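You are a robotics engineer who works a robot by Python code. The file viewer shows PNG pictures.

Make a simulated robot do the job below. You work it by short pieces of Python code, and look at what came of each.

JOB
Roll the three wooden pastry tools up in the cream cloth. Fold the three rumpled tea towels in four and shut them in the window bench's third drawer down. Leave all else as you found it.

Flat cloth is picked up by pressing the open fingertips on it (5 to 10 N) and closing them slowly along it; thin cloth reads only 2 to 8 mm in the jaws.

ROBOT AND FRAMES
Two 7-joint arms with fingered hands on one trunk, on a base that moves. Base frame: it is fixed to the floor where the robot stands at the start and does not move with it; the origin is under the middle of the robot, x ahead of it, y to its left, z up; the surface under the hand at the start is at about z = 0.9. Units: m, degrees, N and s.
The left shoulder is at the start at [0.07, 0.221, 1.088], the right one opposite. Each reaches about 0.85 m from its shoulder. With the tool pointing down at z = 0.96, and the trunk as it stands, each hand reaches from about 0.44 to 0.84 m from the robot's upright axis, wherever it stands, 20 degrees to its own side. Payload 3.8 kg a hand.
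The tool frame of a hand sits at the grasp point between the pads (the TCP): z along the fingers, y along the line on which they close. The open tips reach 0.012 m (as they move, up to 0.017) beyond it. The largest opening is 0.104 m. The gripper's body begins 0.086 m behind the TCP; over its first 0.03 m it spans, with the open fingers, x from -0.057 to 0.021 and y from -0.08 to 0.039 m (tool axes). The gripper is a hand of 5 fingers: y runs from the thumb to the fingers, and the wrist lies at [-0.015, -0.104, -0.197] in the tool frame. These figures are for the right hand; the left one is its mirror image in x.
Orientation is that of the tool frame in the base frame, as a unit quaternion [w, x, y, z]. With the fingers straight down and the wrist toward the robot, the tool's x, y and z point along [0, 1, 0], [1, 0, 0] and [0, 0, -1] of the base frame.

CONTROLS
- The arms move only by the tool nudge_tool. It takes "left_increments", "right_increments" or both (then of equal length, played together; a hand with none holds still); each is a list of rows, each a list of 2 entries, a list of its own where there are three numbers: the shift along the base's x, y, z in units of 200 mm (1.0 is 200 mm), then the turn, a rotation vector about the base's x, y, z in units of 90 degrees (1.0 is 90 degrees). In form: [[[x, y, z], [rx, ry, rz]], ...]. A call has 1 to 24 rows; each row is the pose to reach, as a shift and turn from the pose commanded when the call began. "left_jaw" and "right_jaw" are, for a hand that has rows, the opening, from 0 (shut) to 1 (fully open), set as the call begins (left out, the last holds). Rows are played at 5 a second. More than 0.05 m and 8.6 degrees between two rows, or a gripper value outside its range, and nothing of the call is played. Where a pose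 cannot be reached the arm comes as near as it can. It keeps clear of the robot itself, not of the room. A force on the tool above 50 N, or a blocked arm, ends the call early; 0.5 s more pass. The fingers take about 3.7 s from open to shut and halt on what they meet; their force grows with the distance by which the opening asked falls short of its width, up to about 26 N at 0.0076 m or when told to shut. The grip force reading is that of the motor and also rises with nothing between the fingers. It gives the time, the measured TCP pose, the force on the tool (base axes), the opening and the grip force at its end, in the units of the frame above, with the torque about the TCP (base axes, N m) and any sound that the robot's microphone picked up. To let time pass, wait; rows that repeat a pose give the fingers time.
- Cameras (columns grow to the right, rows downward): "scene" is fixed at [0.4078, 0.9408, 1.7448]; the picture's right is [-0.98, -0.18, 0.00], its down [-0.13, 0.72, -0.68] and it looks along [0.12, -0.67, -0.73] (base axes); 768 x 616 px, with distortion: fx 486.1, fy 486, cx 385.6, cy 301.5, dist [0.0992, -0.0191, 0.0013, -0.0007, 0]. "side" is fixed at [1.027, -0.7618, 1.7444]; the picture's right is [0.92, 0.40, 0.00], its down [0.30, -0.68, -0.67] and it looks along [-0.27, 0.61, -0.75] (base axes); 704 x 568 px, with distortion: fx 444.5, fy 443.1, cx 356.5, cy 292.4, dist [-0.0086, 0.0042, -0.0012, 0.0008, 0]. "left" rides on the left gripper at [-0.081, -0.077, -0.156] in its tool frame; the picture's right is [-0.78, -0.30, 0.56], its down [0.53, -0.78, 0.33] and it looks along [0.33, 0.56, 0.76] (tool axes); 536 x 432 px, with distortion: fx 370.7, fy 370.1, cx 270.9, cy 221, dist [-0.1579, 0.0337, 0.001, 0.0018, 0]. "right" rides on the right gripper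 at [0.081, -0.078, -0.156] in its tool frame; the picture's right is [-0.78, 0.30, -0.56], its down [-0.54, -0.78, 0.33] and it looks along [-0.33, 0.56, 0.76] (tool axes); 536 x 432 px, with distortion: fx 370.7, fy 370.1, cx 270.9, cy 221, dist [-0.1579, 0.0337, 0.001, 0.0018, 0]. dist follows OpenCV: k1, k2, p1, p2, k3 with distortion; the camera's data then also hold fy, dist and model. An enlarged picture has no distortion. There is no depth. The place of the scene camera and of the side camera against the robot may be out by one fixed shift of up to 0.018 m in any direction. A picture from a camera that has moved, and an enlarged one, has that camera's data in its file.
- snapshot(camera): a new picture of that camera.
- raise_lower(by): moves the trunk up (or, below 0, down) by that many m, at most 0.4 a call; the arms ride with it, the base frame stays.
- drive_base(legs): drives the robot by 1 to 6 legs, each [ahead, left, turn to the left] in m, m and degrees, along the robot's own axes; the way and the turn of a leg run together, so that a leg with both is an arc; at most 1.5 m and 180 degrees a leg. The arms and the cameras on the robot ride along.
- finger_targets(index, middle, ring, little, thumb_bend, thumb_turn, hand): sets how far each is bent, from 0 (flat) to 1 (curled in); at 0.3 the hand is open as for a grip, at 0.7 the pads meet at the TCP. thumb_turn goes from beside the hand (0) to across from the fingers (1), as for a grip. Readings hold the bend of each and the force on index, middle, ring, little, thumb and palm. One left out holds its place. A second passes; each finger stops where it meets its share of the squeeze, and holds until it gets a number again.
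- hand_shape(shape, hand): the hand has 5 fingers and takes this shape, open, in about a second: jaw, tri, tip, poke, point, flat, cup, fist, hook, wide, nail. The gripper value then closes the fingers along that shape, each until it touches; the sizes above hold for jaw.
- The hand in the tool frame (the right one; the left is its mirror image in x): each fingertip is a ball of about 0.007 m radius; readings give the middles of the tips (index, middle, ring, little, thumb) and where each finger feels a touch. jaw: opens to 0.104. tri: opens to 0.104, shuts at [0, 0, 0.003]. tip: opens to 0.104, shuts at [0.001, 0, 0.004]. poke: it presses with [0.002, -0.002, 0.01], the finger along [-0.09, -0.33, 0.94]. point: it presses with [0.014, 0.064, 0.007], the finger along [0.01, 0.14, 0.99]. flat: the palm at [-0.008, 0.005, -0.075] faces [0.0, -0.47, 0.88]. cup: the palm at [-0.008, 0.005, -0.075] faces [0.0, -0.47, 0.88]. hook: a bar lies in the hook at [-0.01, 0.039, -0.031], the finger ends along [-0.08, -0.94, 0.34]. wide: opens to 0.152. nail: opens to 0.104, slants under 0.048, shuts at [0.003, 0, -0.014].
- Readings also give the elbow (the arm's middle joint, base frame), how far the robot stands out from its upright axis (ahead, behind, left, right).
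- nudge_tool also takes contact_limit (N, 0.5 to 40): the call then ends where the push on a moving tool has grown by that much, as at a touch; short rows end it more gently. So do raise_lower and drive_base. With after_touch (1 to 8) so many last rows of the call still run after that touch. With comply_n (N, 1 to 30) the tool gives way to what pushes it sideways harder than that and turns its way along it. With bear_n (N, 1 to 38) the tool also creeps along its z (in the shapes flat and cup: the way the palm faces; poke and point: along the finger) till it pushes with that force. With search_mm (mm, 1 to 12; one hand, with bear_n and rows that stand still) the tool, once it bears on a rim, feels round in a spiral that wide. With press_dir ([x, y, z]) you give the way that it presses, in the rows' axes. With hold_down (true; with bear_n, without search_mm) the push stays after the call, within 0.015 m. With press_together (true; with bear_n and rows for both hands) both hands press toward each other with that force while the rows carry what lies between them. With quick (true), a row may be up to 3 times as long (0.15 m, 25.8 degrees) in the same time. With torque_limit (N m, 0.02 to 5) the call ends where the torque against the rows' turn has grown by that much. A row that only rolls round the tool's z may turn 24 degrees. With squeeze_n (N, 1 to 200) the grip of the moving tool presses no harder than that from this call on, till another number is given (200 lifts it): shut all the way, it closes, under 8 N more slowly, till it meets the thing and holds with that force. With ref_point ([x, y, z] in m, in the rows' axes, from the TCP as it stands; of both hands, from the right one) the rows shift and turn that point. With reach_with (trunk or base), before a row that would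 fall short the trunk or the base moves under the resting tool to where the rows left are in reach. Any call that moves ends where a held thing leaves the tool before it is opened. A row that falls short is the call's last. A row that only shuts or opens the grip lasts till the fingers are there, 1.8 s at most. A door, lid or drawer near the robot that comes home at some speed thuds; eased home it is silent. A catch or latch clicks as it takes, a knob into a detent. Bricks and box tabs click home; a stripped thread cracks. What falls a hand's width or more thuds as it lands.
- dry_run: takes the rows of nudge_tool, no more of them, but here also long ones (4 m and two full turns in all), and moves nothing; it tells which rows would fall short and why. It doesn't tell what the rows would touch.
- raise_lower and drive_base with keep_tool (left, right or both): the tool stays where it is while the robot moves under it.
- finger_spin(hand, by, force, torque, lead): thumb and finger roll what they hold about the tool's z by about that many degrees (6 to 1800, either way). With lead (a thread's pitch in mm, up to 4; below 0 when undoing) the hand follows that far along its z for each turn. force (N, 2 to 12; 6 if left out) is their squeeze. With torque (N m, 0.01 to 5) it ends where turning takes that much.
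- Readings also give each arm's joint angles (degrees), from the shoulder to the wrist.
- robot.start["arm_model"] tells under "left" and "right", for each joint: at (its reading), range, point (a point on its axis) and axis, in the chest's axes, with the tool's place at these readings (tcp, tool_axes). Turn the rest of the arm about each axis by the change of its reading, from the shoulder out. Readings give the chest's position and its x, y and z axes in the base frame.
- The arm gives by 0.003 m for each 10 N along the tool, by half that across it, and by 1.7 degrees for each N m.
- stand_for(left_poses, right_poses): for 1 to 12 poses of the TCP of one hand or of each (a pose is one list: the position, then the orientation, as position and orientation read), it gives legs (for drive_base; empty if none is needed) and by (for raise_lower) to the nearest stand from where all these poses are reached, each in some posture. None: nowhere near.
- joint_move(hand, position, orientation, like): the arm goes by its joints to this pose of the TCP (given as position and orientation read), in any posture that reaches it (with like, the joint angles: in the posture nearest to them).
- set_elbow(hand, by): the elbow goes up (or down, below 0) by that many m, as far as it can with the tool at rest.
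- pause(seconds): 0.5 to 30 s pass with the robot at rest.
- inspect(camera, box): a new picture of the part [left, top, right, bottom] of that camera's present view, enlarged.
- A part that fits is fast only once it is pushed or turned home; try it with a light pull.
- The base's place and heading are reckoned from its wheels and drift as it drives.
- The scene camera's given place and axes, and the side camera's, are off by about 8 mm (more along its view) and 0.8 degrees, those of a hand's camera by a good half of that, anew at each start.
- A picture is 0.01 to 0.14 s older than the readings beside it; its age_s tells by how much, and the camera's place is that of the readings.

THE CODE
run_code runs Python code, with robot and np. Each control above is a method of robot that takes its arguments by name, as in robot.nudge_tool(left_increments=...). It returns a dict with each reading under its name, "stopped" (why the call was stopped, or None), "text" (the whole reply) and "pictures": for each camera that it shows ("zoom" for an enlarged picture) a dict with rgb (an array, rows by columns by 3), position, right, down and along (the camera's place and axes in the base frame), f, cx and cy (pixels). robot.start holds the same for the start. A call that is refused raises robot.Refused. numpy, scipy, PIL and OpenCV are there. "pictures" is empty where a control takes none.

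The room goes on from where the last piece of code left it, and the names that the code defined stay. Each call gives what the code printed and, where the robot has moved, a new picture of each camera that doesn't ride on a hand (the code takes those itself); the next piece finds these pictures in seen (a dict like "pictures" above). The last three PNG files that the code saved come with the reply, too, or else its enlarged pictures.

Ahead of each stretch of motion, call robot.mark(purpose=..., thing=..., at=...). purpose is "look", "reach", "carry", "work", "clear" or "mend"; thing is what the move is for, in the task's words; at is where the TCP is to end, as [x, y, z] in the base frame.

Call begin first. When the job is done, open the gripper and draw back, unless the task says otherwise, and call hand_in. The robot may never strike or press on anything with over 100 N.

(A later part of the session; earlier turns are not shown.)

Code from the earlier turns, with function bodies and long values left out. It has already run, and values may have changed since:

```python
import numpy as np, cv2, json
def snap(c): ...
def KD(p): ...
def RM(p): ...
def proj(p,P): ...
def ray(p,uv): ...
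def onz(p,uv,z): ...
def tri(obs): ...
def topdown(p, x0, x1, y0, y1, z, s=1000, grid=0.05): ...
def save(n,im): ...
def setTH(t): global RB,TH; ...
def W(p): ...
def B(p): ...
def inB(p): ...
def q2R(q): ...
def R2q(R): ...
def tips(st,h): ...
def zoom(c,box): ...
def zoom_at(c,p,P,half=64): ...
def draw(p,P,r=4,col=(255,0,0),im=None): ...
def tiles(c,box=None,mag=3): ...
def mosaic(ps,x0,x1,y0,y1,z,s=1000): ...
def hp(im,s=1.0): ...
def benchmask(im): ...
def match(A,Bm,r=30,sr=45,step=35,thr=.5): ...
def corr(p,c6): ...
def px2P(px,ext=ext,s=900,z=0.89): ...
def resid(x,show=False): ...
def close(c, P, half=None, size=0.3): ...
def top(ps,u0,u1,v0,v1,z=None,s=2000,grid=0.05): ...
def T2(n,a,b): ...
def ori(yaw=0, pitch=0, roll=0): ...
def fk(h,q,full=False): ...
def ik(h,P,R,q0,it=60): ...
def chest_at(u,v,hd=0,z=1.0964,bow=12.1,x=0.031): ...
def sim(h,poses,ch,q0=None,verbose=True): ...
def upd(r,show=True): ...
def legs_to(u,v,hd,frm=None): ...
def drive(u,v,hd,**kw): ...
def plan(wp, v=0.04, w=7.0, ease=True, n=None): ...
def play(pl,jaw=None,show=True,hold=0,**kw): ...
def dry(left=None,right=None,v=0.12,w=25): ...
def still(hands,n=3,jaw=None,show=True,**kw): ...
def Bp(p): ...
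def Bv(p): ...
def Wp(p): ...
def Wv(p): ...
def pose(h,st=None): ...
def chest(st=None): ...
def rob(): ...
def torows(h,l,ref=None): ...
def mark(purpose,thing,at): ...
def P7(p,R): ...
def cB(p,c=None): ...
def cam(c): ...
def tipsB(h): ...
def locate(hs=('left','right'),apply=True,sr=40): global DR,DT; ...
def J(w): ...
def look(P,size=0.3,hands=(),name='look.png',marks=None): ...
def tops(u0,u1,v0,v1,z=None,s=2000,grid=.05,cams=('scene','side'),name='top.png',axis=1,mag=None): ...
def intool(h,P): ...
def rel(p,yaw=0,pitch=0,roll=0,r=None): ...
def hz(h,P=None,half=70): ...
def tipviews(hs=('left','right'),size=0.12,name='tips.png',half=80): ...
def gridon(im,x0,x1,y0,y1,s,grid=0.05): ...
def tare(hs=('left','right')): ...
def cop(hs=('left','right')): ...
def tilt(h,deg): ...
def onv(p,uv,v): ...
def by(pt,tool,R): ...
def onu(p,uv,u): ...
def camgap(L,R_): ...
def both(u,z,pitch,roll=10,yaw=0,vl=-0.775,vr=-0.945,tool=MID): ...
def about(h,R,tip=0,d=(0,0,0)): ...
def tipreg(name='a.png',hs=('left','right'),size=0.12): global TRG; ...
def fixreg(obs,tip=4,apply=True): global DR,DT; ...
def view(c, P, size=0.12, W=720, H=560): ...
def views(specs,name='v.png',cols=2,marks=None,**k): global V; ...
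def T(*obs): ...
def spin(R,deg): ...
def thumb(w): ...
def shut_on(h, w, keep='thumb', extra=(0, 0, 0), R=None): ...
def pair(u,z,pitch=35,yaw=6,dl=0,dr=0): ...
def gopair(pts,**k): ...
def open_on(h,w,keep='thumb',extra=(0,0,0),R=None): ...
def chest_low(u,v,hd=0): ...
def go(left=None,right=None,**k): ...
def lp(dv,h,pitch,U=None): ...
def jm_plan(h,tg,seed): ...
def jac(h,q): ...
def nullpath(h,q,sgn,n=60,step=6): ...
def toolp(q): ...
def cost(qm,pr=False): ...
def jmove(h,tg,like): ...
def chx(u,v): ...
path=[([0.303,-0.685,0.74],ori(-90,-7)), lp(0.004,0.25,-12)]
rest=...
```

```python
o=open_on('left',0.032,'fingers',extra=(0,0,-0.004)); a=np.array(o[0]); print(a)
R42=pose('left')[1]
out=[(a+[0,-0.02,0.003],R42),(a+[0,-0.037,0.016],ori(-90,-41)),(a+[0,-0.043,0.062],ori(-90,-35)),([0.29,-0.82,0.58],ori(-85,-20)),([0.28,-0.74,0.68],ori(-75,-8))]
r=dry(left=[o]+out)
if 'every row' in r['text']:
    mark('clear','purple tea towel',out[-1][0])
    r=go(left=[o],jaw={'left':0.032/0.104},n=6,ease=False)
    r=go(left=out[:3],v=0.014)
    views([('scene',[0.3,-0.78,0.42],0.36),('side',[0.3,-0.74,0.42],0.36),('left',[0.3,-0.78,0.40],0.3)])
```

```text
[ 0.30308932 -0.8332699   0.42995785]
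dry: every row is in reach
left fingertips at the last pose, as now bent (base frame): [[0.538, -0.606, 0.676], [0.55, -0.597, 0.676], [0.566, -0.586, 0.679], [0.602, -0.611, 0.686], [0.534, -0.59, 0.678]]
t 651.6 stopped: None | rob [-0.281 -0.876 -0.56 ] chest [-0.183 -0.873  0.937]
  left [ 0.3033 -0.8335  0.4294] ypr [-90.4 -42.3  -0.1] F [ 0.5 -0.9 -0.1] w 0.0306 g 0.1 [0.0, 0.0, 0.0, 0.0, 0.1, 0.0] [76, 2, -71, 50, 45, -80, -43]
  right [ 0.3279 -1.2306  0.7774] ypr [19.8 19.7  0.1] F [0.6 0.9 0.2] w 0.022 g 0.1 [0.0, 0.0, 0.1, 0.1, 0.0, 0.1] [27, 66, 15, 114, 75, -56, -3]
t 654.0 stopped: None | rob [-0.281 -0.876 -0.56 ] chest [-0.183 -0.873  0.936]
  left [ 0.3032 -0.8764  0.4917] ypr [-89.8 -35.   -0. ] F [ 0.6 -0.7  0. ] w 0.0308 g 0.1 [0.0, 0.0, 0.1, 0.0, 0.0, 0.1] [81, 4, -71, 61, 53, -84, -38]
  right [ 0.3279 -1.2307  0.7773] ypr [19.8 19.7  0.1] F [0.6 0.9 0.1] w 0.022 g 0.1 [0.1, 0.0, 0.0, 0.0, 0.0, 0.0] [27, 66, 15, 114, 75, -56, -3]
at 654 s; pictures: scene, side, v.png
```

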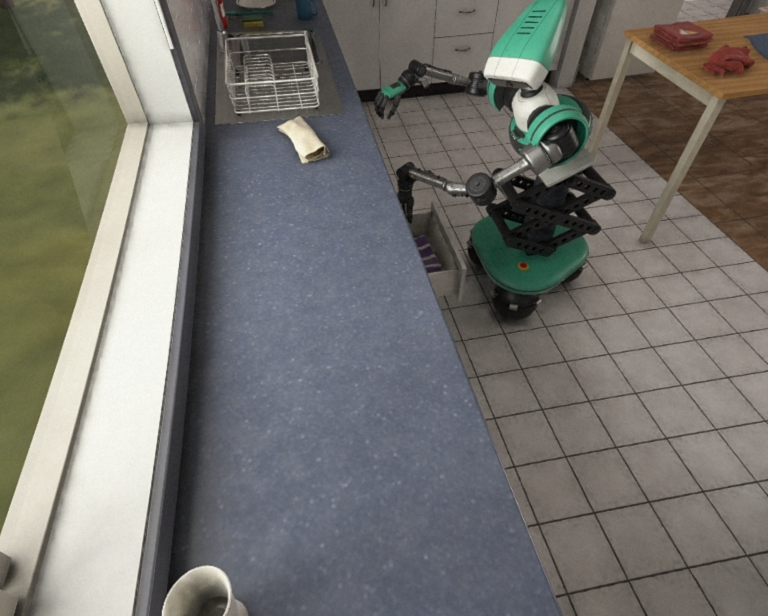

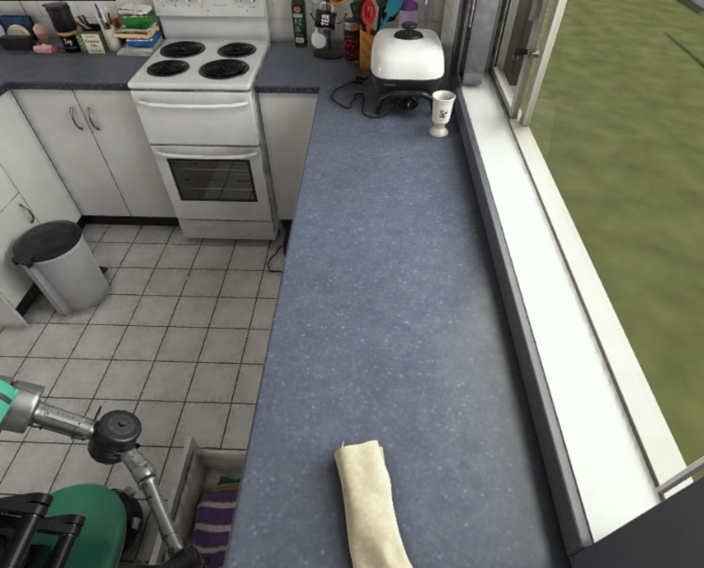

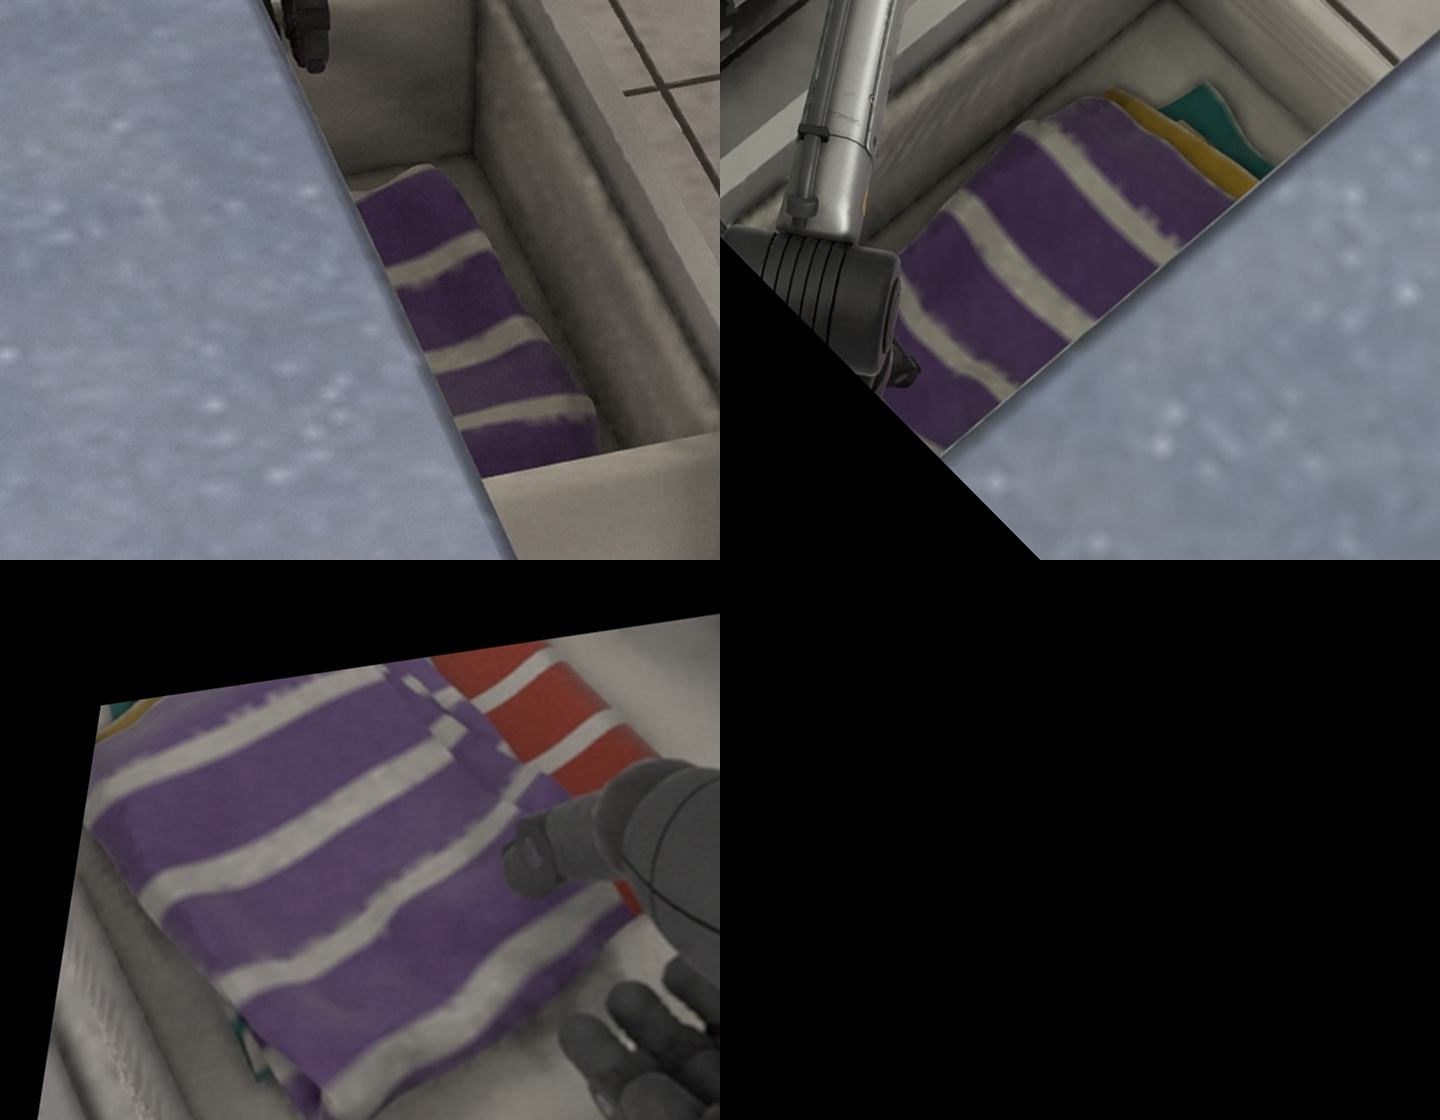

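```python
up=[([0.292,-0.83,0.58],ori(-84,-21)),([0.262,-0.755,0.665],ori(-70,-8))]
tofront=[([0.165,-0.745,0.60],ori(-35,14)),([0.120,-0.745,0.53],ori(-15,27)),([0.118,-0.745,0.467],ori(-12,30))]
push=[([0.25,-0.75,0.467],ori(-6,40)),([0.42,-0.755,0.467],ori(-3,50)),([0.455,-0.755,0.467],ori(-3,50))]
r=dry(left=up+tofront+push)
if True:
    mark('reach','third drawer',tofront[-1][0])
    r=go(left=up,v=0.035)
    tops(0.10,0.48,-1.0,-0.54,z=0.39,cams=('left',))
    views([('scene',[0.28,-0.77,0.42],0.42),('side',[0.28,-0.72,0.42],0.42),('left',[0.3,-0.76,0.39],0.36)])
```

```text
dry: left hand would fall short: row 4 (row 4: joint 4 at its end (1 is at the shoulder); short by 0.034 m and 11.0 degrees; another posture of the arm reaches the last pose; with reach_with the robot looks for a place from which the rows are in reach)
left fingertips at the last pose, as now bent (base frame): [[0.73, -0.554, 0.482], [0.725, -0.538, 0.482], [0.717, -0.523, 0.485], [0.705, -0.512, 0.494], [0.699, -0.558, 0.447]]
t 656.2 stopped: None | rob [-0.281 -0.876 -0.56 ] chest [-0.183 -0.873  0.936]
  left [ 0.2619 -0.7547  0.666 ] ypr [-70.1  -8.    0.2] F [ 0.4 -0.4  0.3] w 0.0308 g 0.0 [0.0, 0.0, 0.1, 0.1, 0.0, 0.1] [70, 45, -42, 112, 74, -83, -20]
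  right [ 0.3278 -1.2307  0.7774] ypr [19.8 19.7  0.1] F [0.9 0.9 0.1] w 0.022 g 0.0 [0.0, 0.0, 0.0, 0.0, 0.0, 0.1] [27, 66, 15, 114, 75, -56, -3]
at 656 s; pictures: scene, side, top.png, v.png
```

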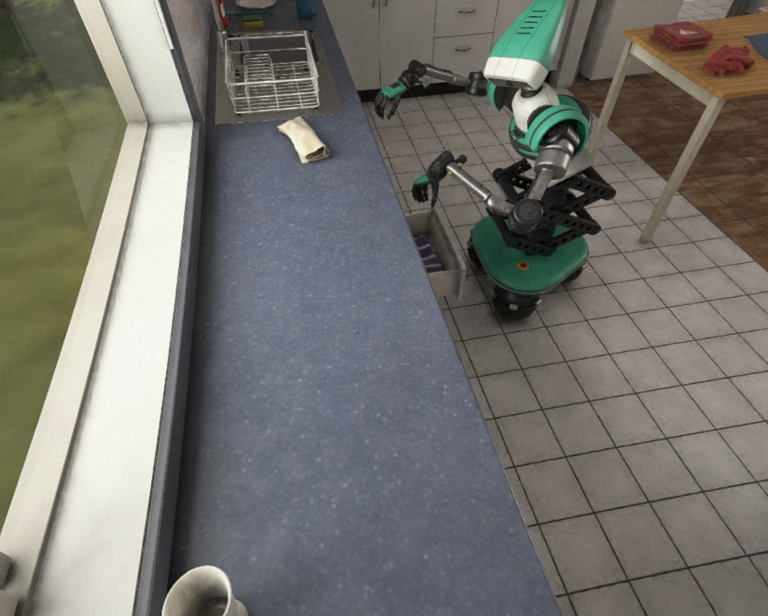

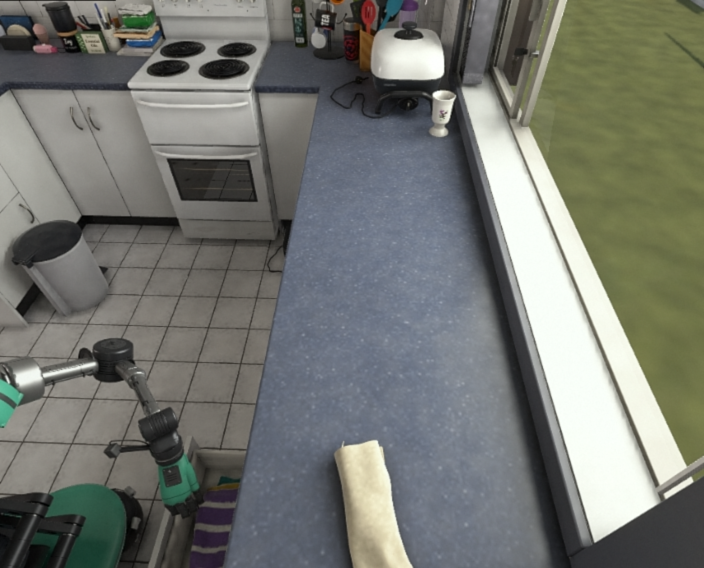

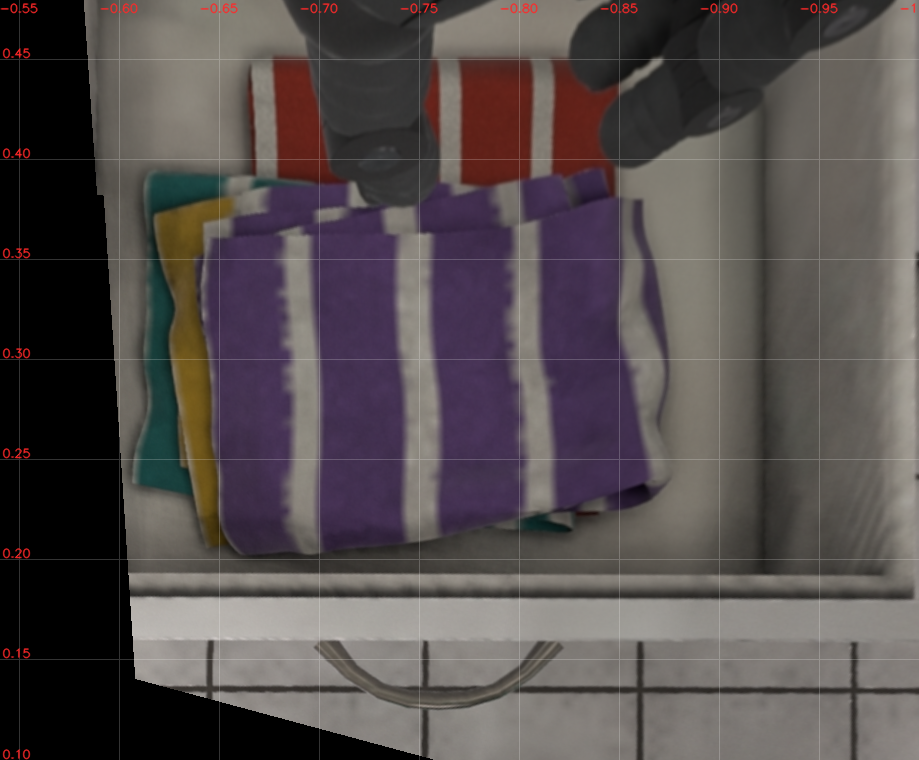

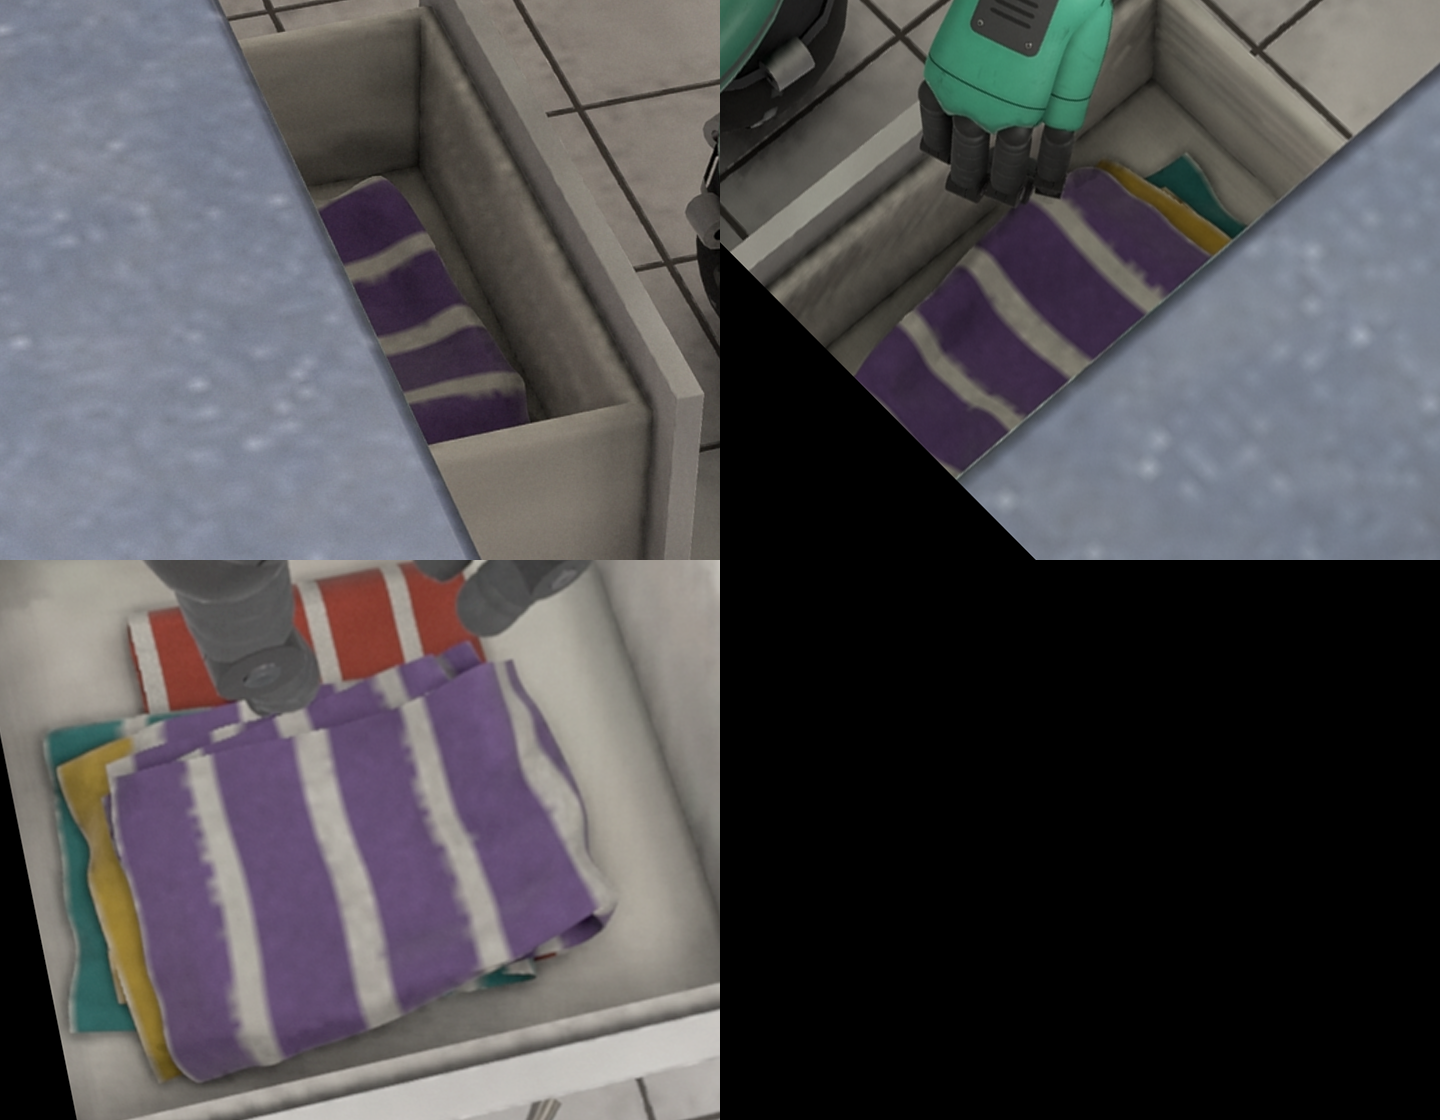

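```python
print('near right corner',T((0,385,177),(2,592,912)))
print('stripe3 near end',T((0,425,238),(2,492,958)))
print('stripe2 near end',T((0,470,315),(2,380,1012)))
views([('scene',[0.15,-0.6,0.48],0.2),('side',[0.15,-0.6,0.48],0.2),('left',[0.15,-0.9,0.48],0.3),('scene',[0.15,-0.95,0.48],0.2)],marks=[[0.15,-0.548,0.50],[0.15,-0.992,0.50]])
```

```text
[ 0.2362 -0.8545  0.4204] [0.0025 0.0025]
near right corner [ 0.23623925 -0.85453647  0.42040054]
[ 0.2269 -0.806   0.4096] [0.0018 0.0018]
stripe3 near end [ 0.22690899 -0.80603471  0.40956129]
[ 0.2164 -0.7509  0.3923] [0.0018 0.0018]
stripe2 near end [ 0.21637975 -0.75091561  0.39228036]
at 656 s; pictures: v.png
```

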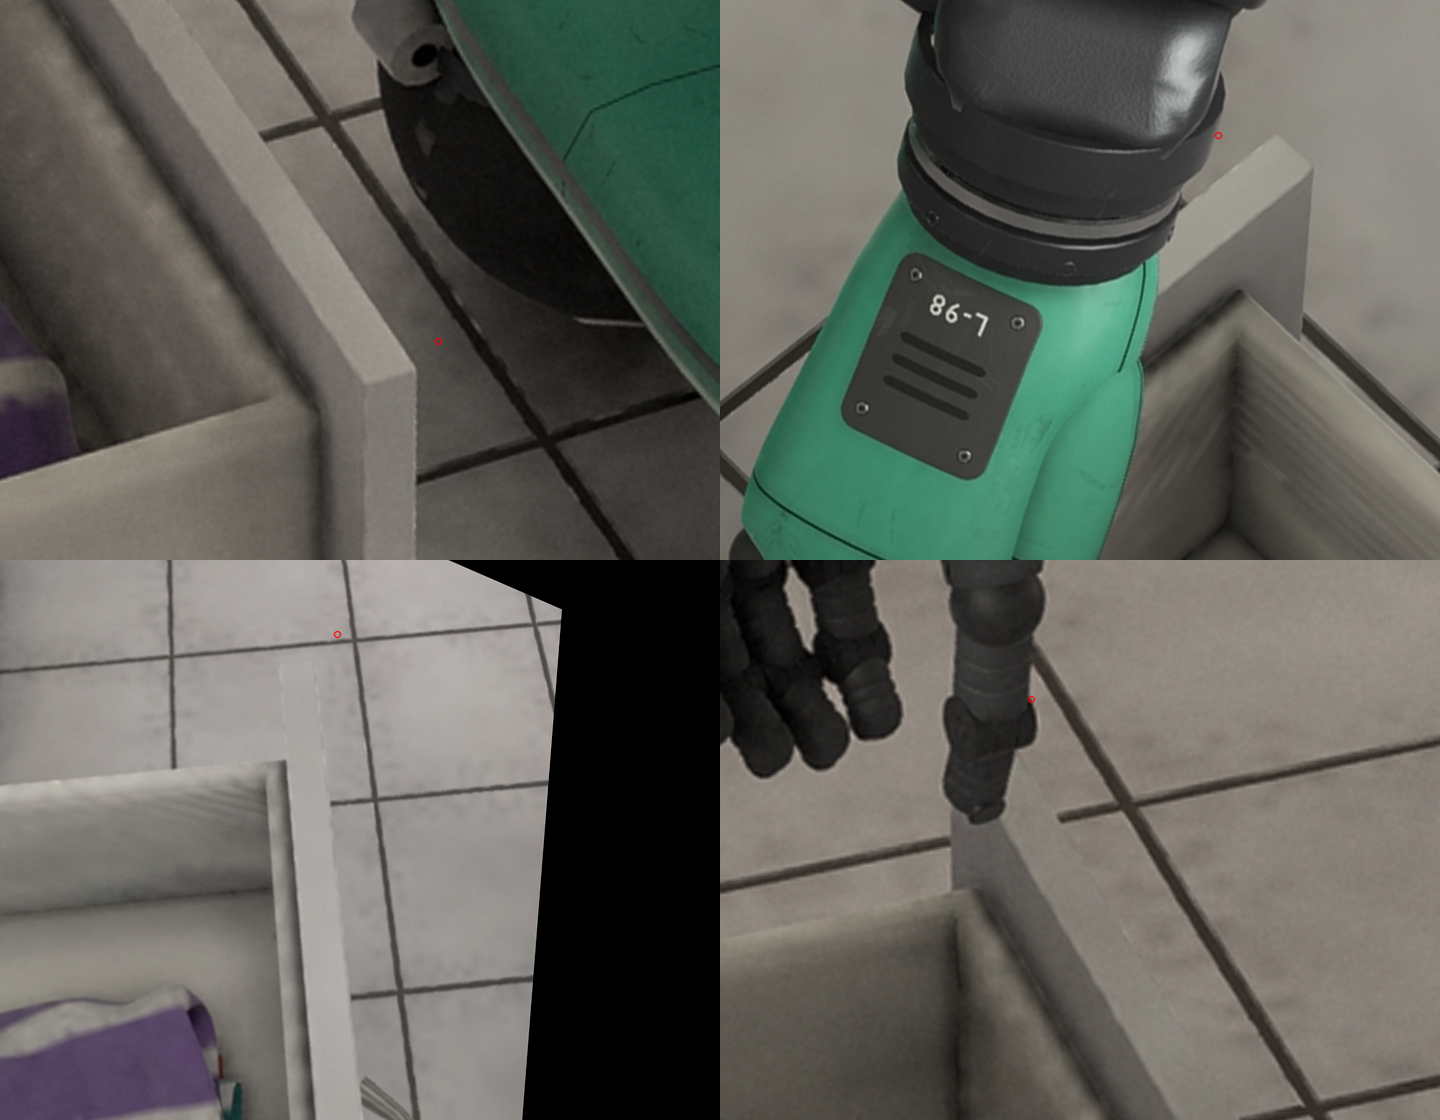

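```python
print('front outer top-left',T((0,416,370),(1,1277,136)))
print('front inner top-left',T((0,366,384),(1,1313,168)))
for nm,tf,pu in [
 ('A',[([0.185,-0.745,0.60],ori(-45,4)),([0.135,-0.745,0.535],ori(-25,16)),([0.130,-0.745,0.465],ori(-18,24))],[([0.25,-0.75,0.465],ori(-8,38)),([0.42,-0.755,0.465],ori(-3,48)),([0.455,-0.755,0.465],ori(-3,48))]),
 ('B',[([0.185,-0.75,0.585],ori(-45,2)),([0.135,-0.755,0.52],ori(-25,14)),([0.130,-0.755,0.46],ori(-15,22))],[([0.25,-0.755,0.46],ori(-8,36)),([0.42,-0.755,0.46],ori(-3,48)),([0.455,-0.755,0.46],ori(-3,48))])]:
    print(nm); sim('left',tf+pu,chest()); dry(left=tf+pu,v=0.05,w=12)
```

```text
[ 0.1618 -0.5371  0.5025] [0.0004 0.0004]
front outer top-left [ 0.1617605  -0.53711724  0.50245238]
[ 0.1763 -0.537   0.5029] [0.0002 0.0002]
front inner top-left [ 0.17630974 -0.53704677  0.50289971]
A
left [ 0.185 -0.745  0.6  ] [ 37.  66. -35. 136.  49. -52.  14.] err 0.000 worst 0.000 elbow [-0.09 -0.39  0.79]
left [ 0.135 -0.745  0.535] [ -1.  59. -27. 141. -10. -41.  51.] err 0.000 worst 0.000 elbow [-0.19 -0.41  0.76]
left [ 0.13  -0.745  0.465] [-13.  38. -23. 126. -41. -25.  61.] err 0.000 worst 0.000 elbow [-0.27 -0.48  0.72]
left [ 0.25  -0.75   0.465] [ -1.   9. -15. 107. -65. -10.  68.] err 0.000 worst 0.000 elbow [-0.25 -0.61  0.65]
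left [ 0.42  -0.755  0.465] [ 30. -21.  15.  72. -59.  16.  35.] err 0.000 worst 0.000 elbow [-0.1  -0.75  0.65]
left [ 0.455 -0.755  0.465] [ 37. -16.  11.  63. -39.  14.  20.] err 0.000 worst 0.000 elbow [-0.06 -0.73  0.65]
dry: every row is in reach
left fingertips at the last pose, as now bent (base frame): [[0.731, -0.554, 0.479], [0.726, -0.538, 0.479], [0.718, -0.523, 0.481], [0.706, -0.512, 0.491], [0.698, -0.558, 0.444]]
B
left [ 0.185 -0.75   0.585] [ 38.  63. -38. 134.  47. -55.  13.] err 0.000 worst 0.000 elbow [-0.09 -0.4   0.78]
left [ 0.135 -0.755  0.52 ] [  4.  56. -32. 138.  -9. -43.  48.] err 0.000 worst 0.000 elbow [-0.19 -0.42  0.75]
left [ 0.13  -0.755  0.46 ] [ -9.  37. -28. 125. -42. -31.  62.] err 0.000 worst 0.000 elbow [-0.26 -0.49  0.71]
left [ 0.25  -0.755  0.46 ] [  2.  17. -21. 107. -63. -18.  73.] err 0.000 worst 0.000 elbow [-0.23 -0.58  0.65]
left [ 0.42  -0.755  0.46 ] [  33.    9.  -26.   71. -107.  -22.  123.] err 0.000 worst 0.000 elbow [-0.08 -0.62  0.63]
left [ 0.455 -0.755  0.46 ] [  41.    9.  -28.   62. -109.  -23.  128.] err 0.000 worst 0.000 elbow [-0.04 -0.62  0.64]
dry: every row is in reach
left fingertips at the last pose, as now bent (base frame): [[0.731, -0.554, 0.474], [0.726, -0.538, 0.474], [0.718, -0.523, 0.476], [0.706, -0.512, 0.486], [0.698, -0.558, 0.439]]
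at 656 s; pictures: scene, side
```

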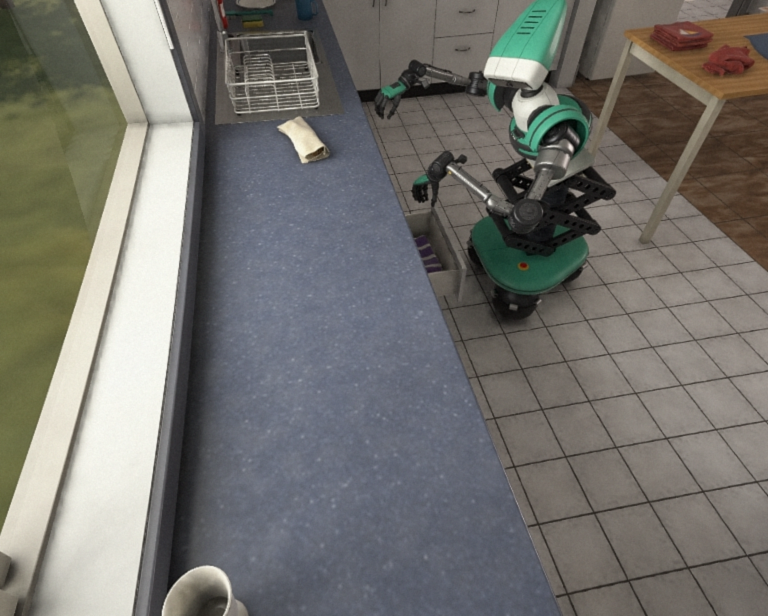

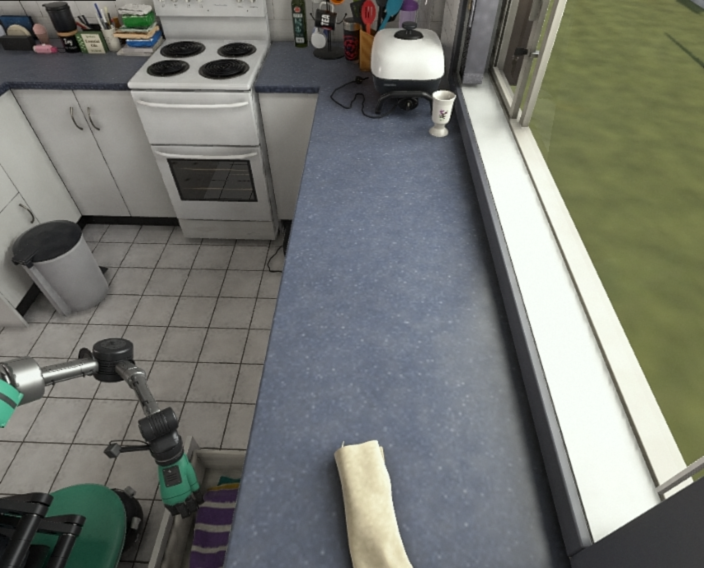

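```python
for nm,tf,pu in [
 ('C',[([0.180,-0.755,0.585],ori(-46,1)),([0.126,-0.76,0.522],ori(-26,13)),([0.122,-0.76,0.462],ori(-17,20))],[([0.25,-0.76,0.462],ori(-15,29)),([0.40,-0.76,0.462],ori(-13,38)),([0.46,-0.76,0.462],ori(-13,38))]),
 ('D',[([0.180,-0.755,0.585],ori(-46,1)),([0.126,-0.76,0.522],ori(-26,13)),([0.122,-0.76,0.462],ori(-20,20))],[([0.25,-0.76,0.462],ori(-20,30)),([0.40,-0.76,0.462],ori(-20,42)),([0.46,-0.76,0.462],ori(-20,42))])]:
    print(nm); sim('left',tf+pu,chest()); dry(left=tf+pu,v=0.05,w=12)
```

```text
C
left [ 0.18  -0.755  0.585] [ 40.  62. -39. 135.  47. -57.  13.] err 0.000 worst 0.000 elbow [-0.08 -0.41  0.77]
left [ 0.126 -0.76   0.522] [  5.  58. -35. 139.  -9. -45.  49.] err 0.000 worst 0.000 elbow [-0.18 -0.42  0.75]
left [ 0.122 -0.76   0.462] [ -7.  42. -32. 127. -38. -34.  62.] err 0.000 worst 0.000 elbow [-0.25 -0.47  0.71]
left [ 0.25  -0.76   0.462] [ 12.  33. -32. 111. -36. -26.  62.] err 0.000 worst 0.000 elbow [-0.18 -0.51  0.67]
left [ 0.4   -0.76   0.462] [ 31.  16. -26.  82. -45. -11.  64.] err 0.000 worst 0.000 elbow [-0.09 -0.58  0.64]
left [ 0.46  -0.76   0.462] [ 43.  12. -25.  66. -45.  -6.  64.] err 0.000 worst 0.000 elbow [-0.04 -0.61  0.65]
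dry: every row is in reach
left fingertips at the last pose, as now bent (base frame): [[0.739, -0.56, 0.472], [0.737, -0.543, 0.472], [0.732, -0.527, 0.475], [0.724, -0.513, 0.486], [0.701, -0.559, 0.444]]
D
left [ 0.18  -0.755  0.585] [ 40.  62. -39. 135.  47. -57.  13.] err 0.000 worst 0.000 elbow [-0.08 -0.41  0.77]
left [ 0.126 -0.76   0.522] [  5.  58. -35. 139.  -9. -45.  49.] err 0.000 worst 0.000 elbow [-0.18 -0.42  0.75]
left [ 0.122 -0.76   0.462] [ -6.  44. -31. 127. -36. -32.  60.] err 0.000 worst 0.000 elbow [-0.24 -0.46  0.72]
left [ 0.25  -0.76   0.462] [ 12.  36. -32. 110. -33. -21.  60.] err 0.000 worst 0.000 elbow [-0.18 -0.49  0.67]
left [ 0.4   -0.76   0.462] [ 31.  15. -21.  78. -43.   3.  59.] err 0.000 worst 0.000 elbow [-0.09 -0.59  0.64]
left [ 0.46  -0.76   0.462] [ 43.  11. -20.  62. -43.   7.  58.] err 0.000 worst 0.000 elbow [-0.03 -0.61  0.65]
dry: every row is in reach
left fingertips at the last pose, as now bent (base frame): [[0.738, -0.562, 0.474], [0.738, -0.545, 0.474], [0.735, -0.529, 0.477], [0.728, -0.514, 0.487], [0.702, -0.557, 0.443]]
at 656 s; pictures: scene, side
```

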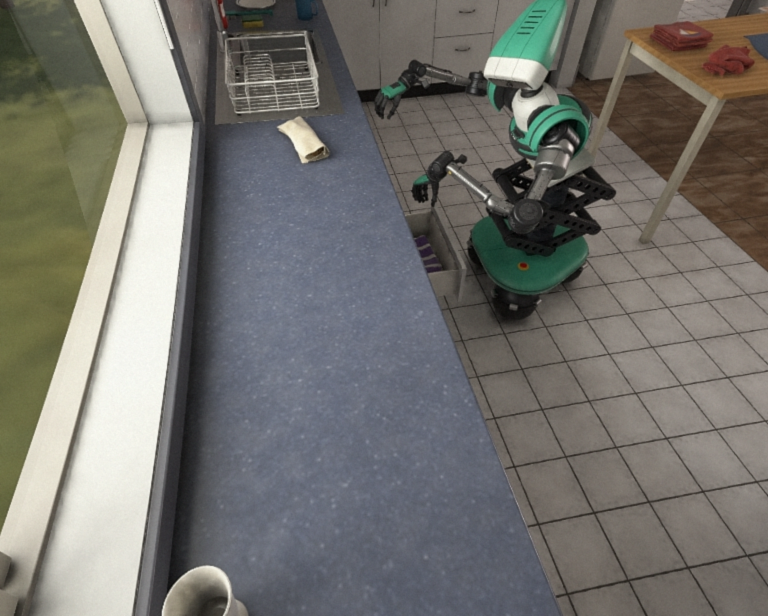

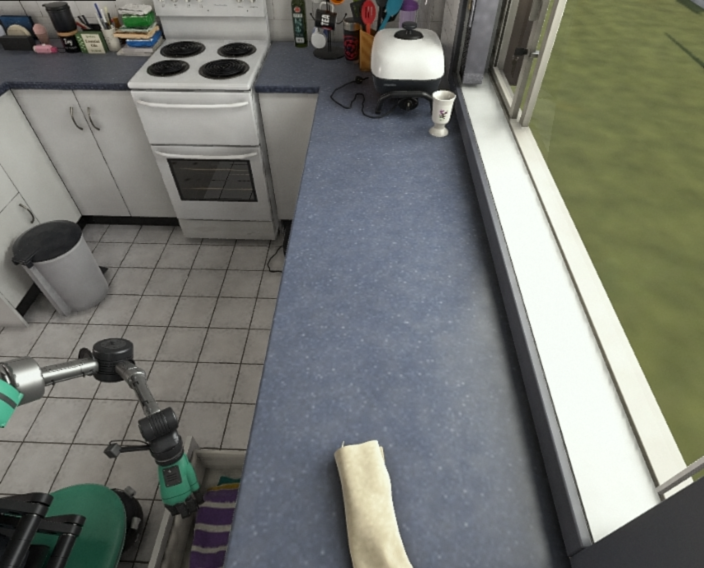

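```python
tf=[([0.180,-0.755,0.59],ori(-46,1)),([0.125,-0.76,0.527],ori(-26,13)),([0.122,-0.76,0.462],ori(-16,20))]
pu=[([0.25,-0.76,0.462],ori(-12,29)),([0.415,-0.76,0.462],ori(-8,38))]
r=dry(left=tf+pu+[([0.465,-0.76,0.462],ori(-8,38))],v=0.05,w=12)
if 'every row' in r['text']:
    mark('reach','third drawer',tf[-1][0])
    r=go(left=tf,jaw={'left':0.05},v=0.028,w=6)
    print(tipsB('left').round(3))
    views([('scene',[0.15,-0.76,0.48],0.3),('side',[0.15,-0.76,0.48],0.3),('left',[0.16,-0.76,0.45],0.2),('scene',[-0.9,-2.0,0.8],0.8)])
```

```text
dry: every row is in reach
left fingertips at the last pose, as now bent (base frame): [[0.744, -0.556, 0.472], [0.74, -0.539, 0.472], [0.734, -0.524, 0.475], [0.725, -0.511, 0.486], [0.706, -0.559, 0.444]]
t 659.2 stopped: None | rob [-0.281 -0.876 -0.56 ] chest [-0.183 -0.873  0.937]
  left [ 0.1222 -0.7606  0.4618] ypr [-15.8  20.1   0. ] F [ 0.1 -0.4  0.4] w 0.0049 g 0.0 [0.0, 0.1, 0.0, 0.0, 0.1, 0.0] [-5, 43, -34, 127, -41, -37, 66]
  right [ 0.3278 -1.2307  0.7774] ypr [19.8 19.7  0.1] F [1.  0.9 0.1] w 0.022 g 0.0 [0.1, 0.0, 0.0, 0.0, 0.0, 0.0] [27, 66, 15, 114, 75, -56, -3]
[[ 0.13  -0.769  0.461]
 [ 0.135 -0.753  0.461]
 [ 0.139 -0.737  0.465]
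 [ 0.142 -0.721  0.478]
 [ 0.113 -0.758  0.455]]
at 659 s; pictures: scene, side, v.png
```

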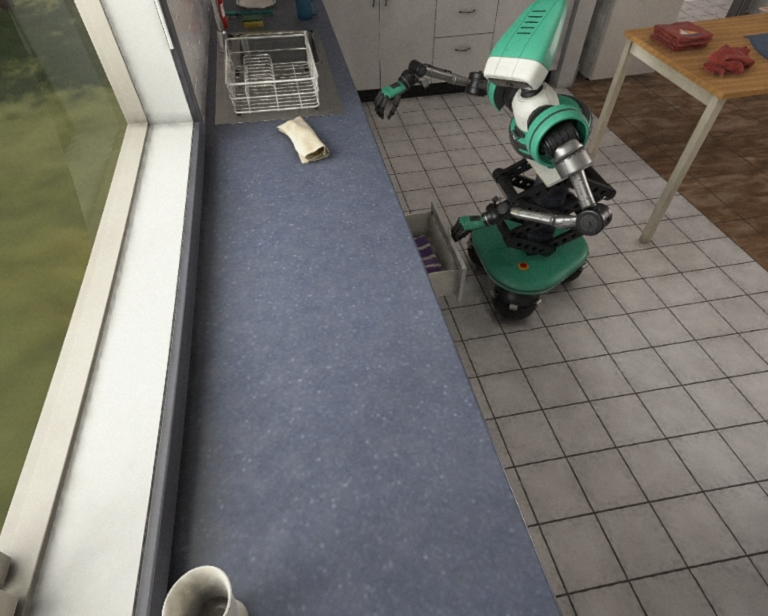

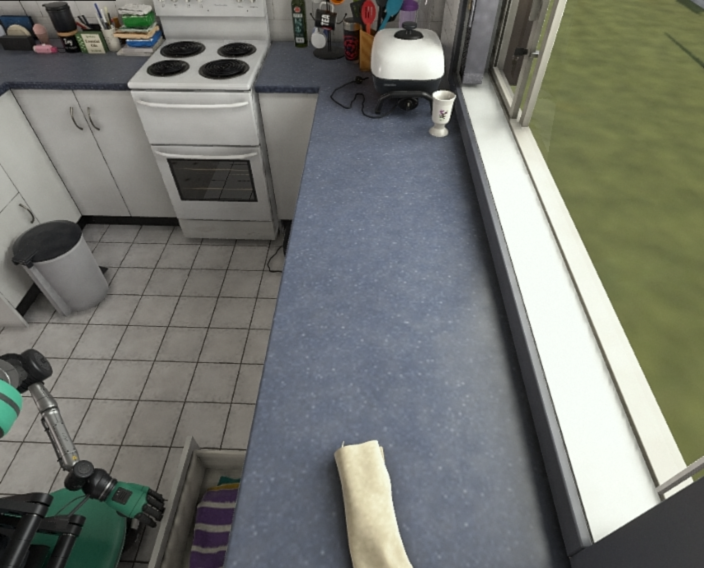

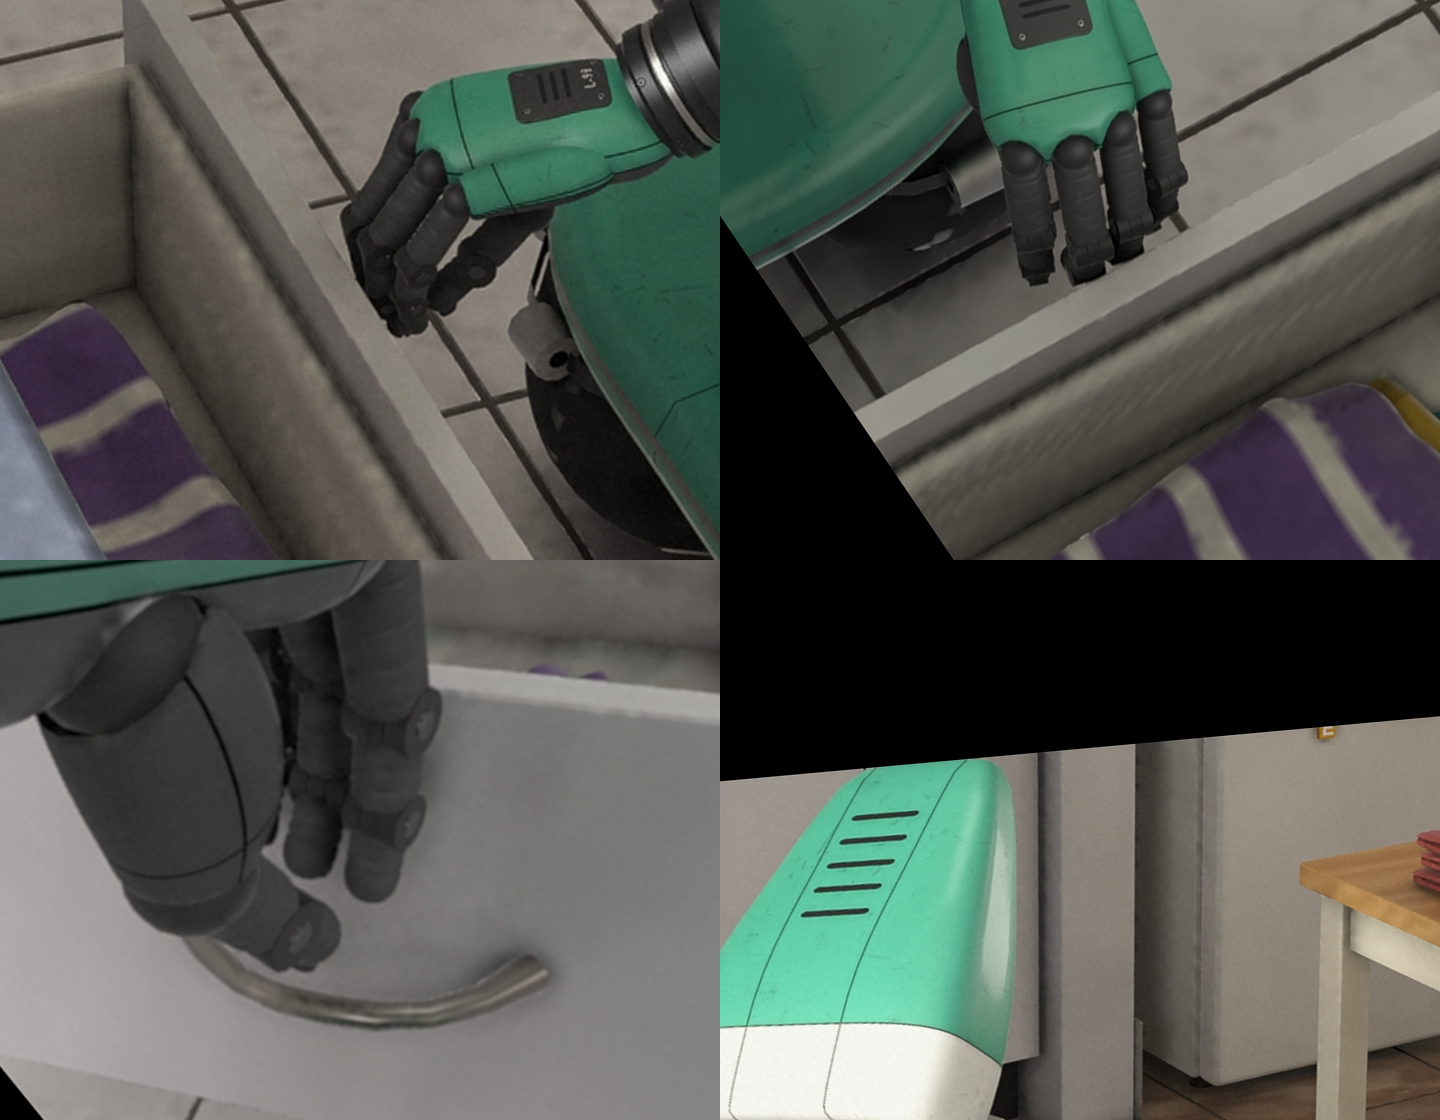

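```python
mark('work','third drawer',[0.452,-0.76,0.462])
r=go(left=pu,v=0.018)
if not r['stopped']:
    r=go(left=[([0.468,-0.76,0.462],ori(-8,38))],v=0.005,ease=False,contact_limit=8)
print(tipsB('left').round(3))
views([('left',[0.465,-0.8,0.48],0.3),('left',[0.465,-0.96,0.45],0.2),('right',[0.465,-0.9,0.45],0.4)])
```

```text
t 663.5 stopped: None | rob [-0.281 -0.876 -0.56 ] chest [-0.183 -0.873  0.937]
  left [ 0.4145 -0.7594  0.4617] ypr [-8.2 37.7 -0.1] F [-2.8 -0.9 -0.2] w 0.0048 g 0.1 [0.0, 2.6, 0.2, 0.0, 0.0, 0.0] [34, 14, -26, 79, -52, -16, 72]
  right [ 0.3279 -1.2306  0.7775] ypr [19.8 19.7  0.1] F [1.1 0.8 0.1] w 0.022 g 0.1 [0.1, 0.0, 0.1, 0.0, 0.0, 0.0] [27, 66, 15, 114, 75, -56, -3]
t 665.9 stopped: stopped in row 9 (left hand): the force on the tool changed by as much as was asked; the commanded pose now lies on the row's line, as far along as the tool got | rob [-0.281 -0.876 -0.56 ] chest [-0.183 -0.873  0.936]
  left [ 0.4466 -0.7598  0.4622] ypr [-7.8 38.3  0.1] F [-5.3  0.6  0.8] w 0.0042 g 0.0 [0.1, 4.6, 1.0, 0.1, 0.1, 0.0] [39, 10, -25, 71, -57, -13, 74]
  right [ 0.3277 -1.2305  0.7779] ypr [19.8 19.7  0.1] F [1.  1.  0.2] w 0.022 g 0.1 [0.0, 0.0, 0.1, 0.0, 0.1, 0.0] [27, 66, 15, 114, 75, -57, -3]
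[[ 0.456 -0.767  0.465]
 [ 0.456 -0.75   0.464]
 [ 0.459 -0.733  0.468]
 [ 0.456 -0.717  0.48 ]
 [ 0.44  -0.759  0.453]]
at 666 s; pictures: scene, side, v.png
```

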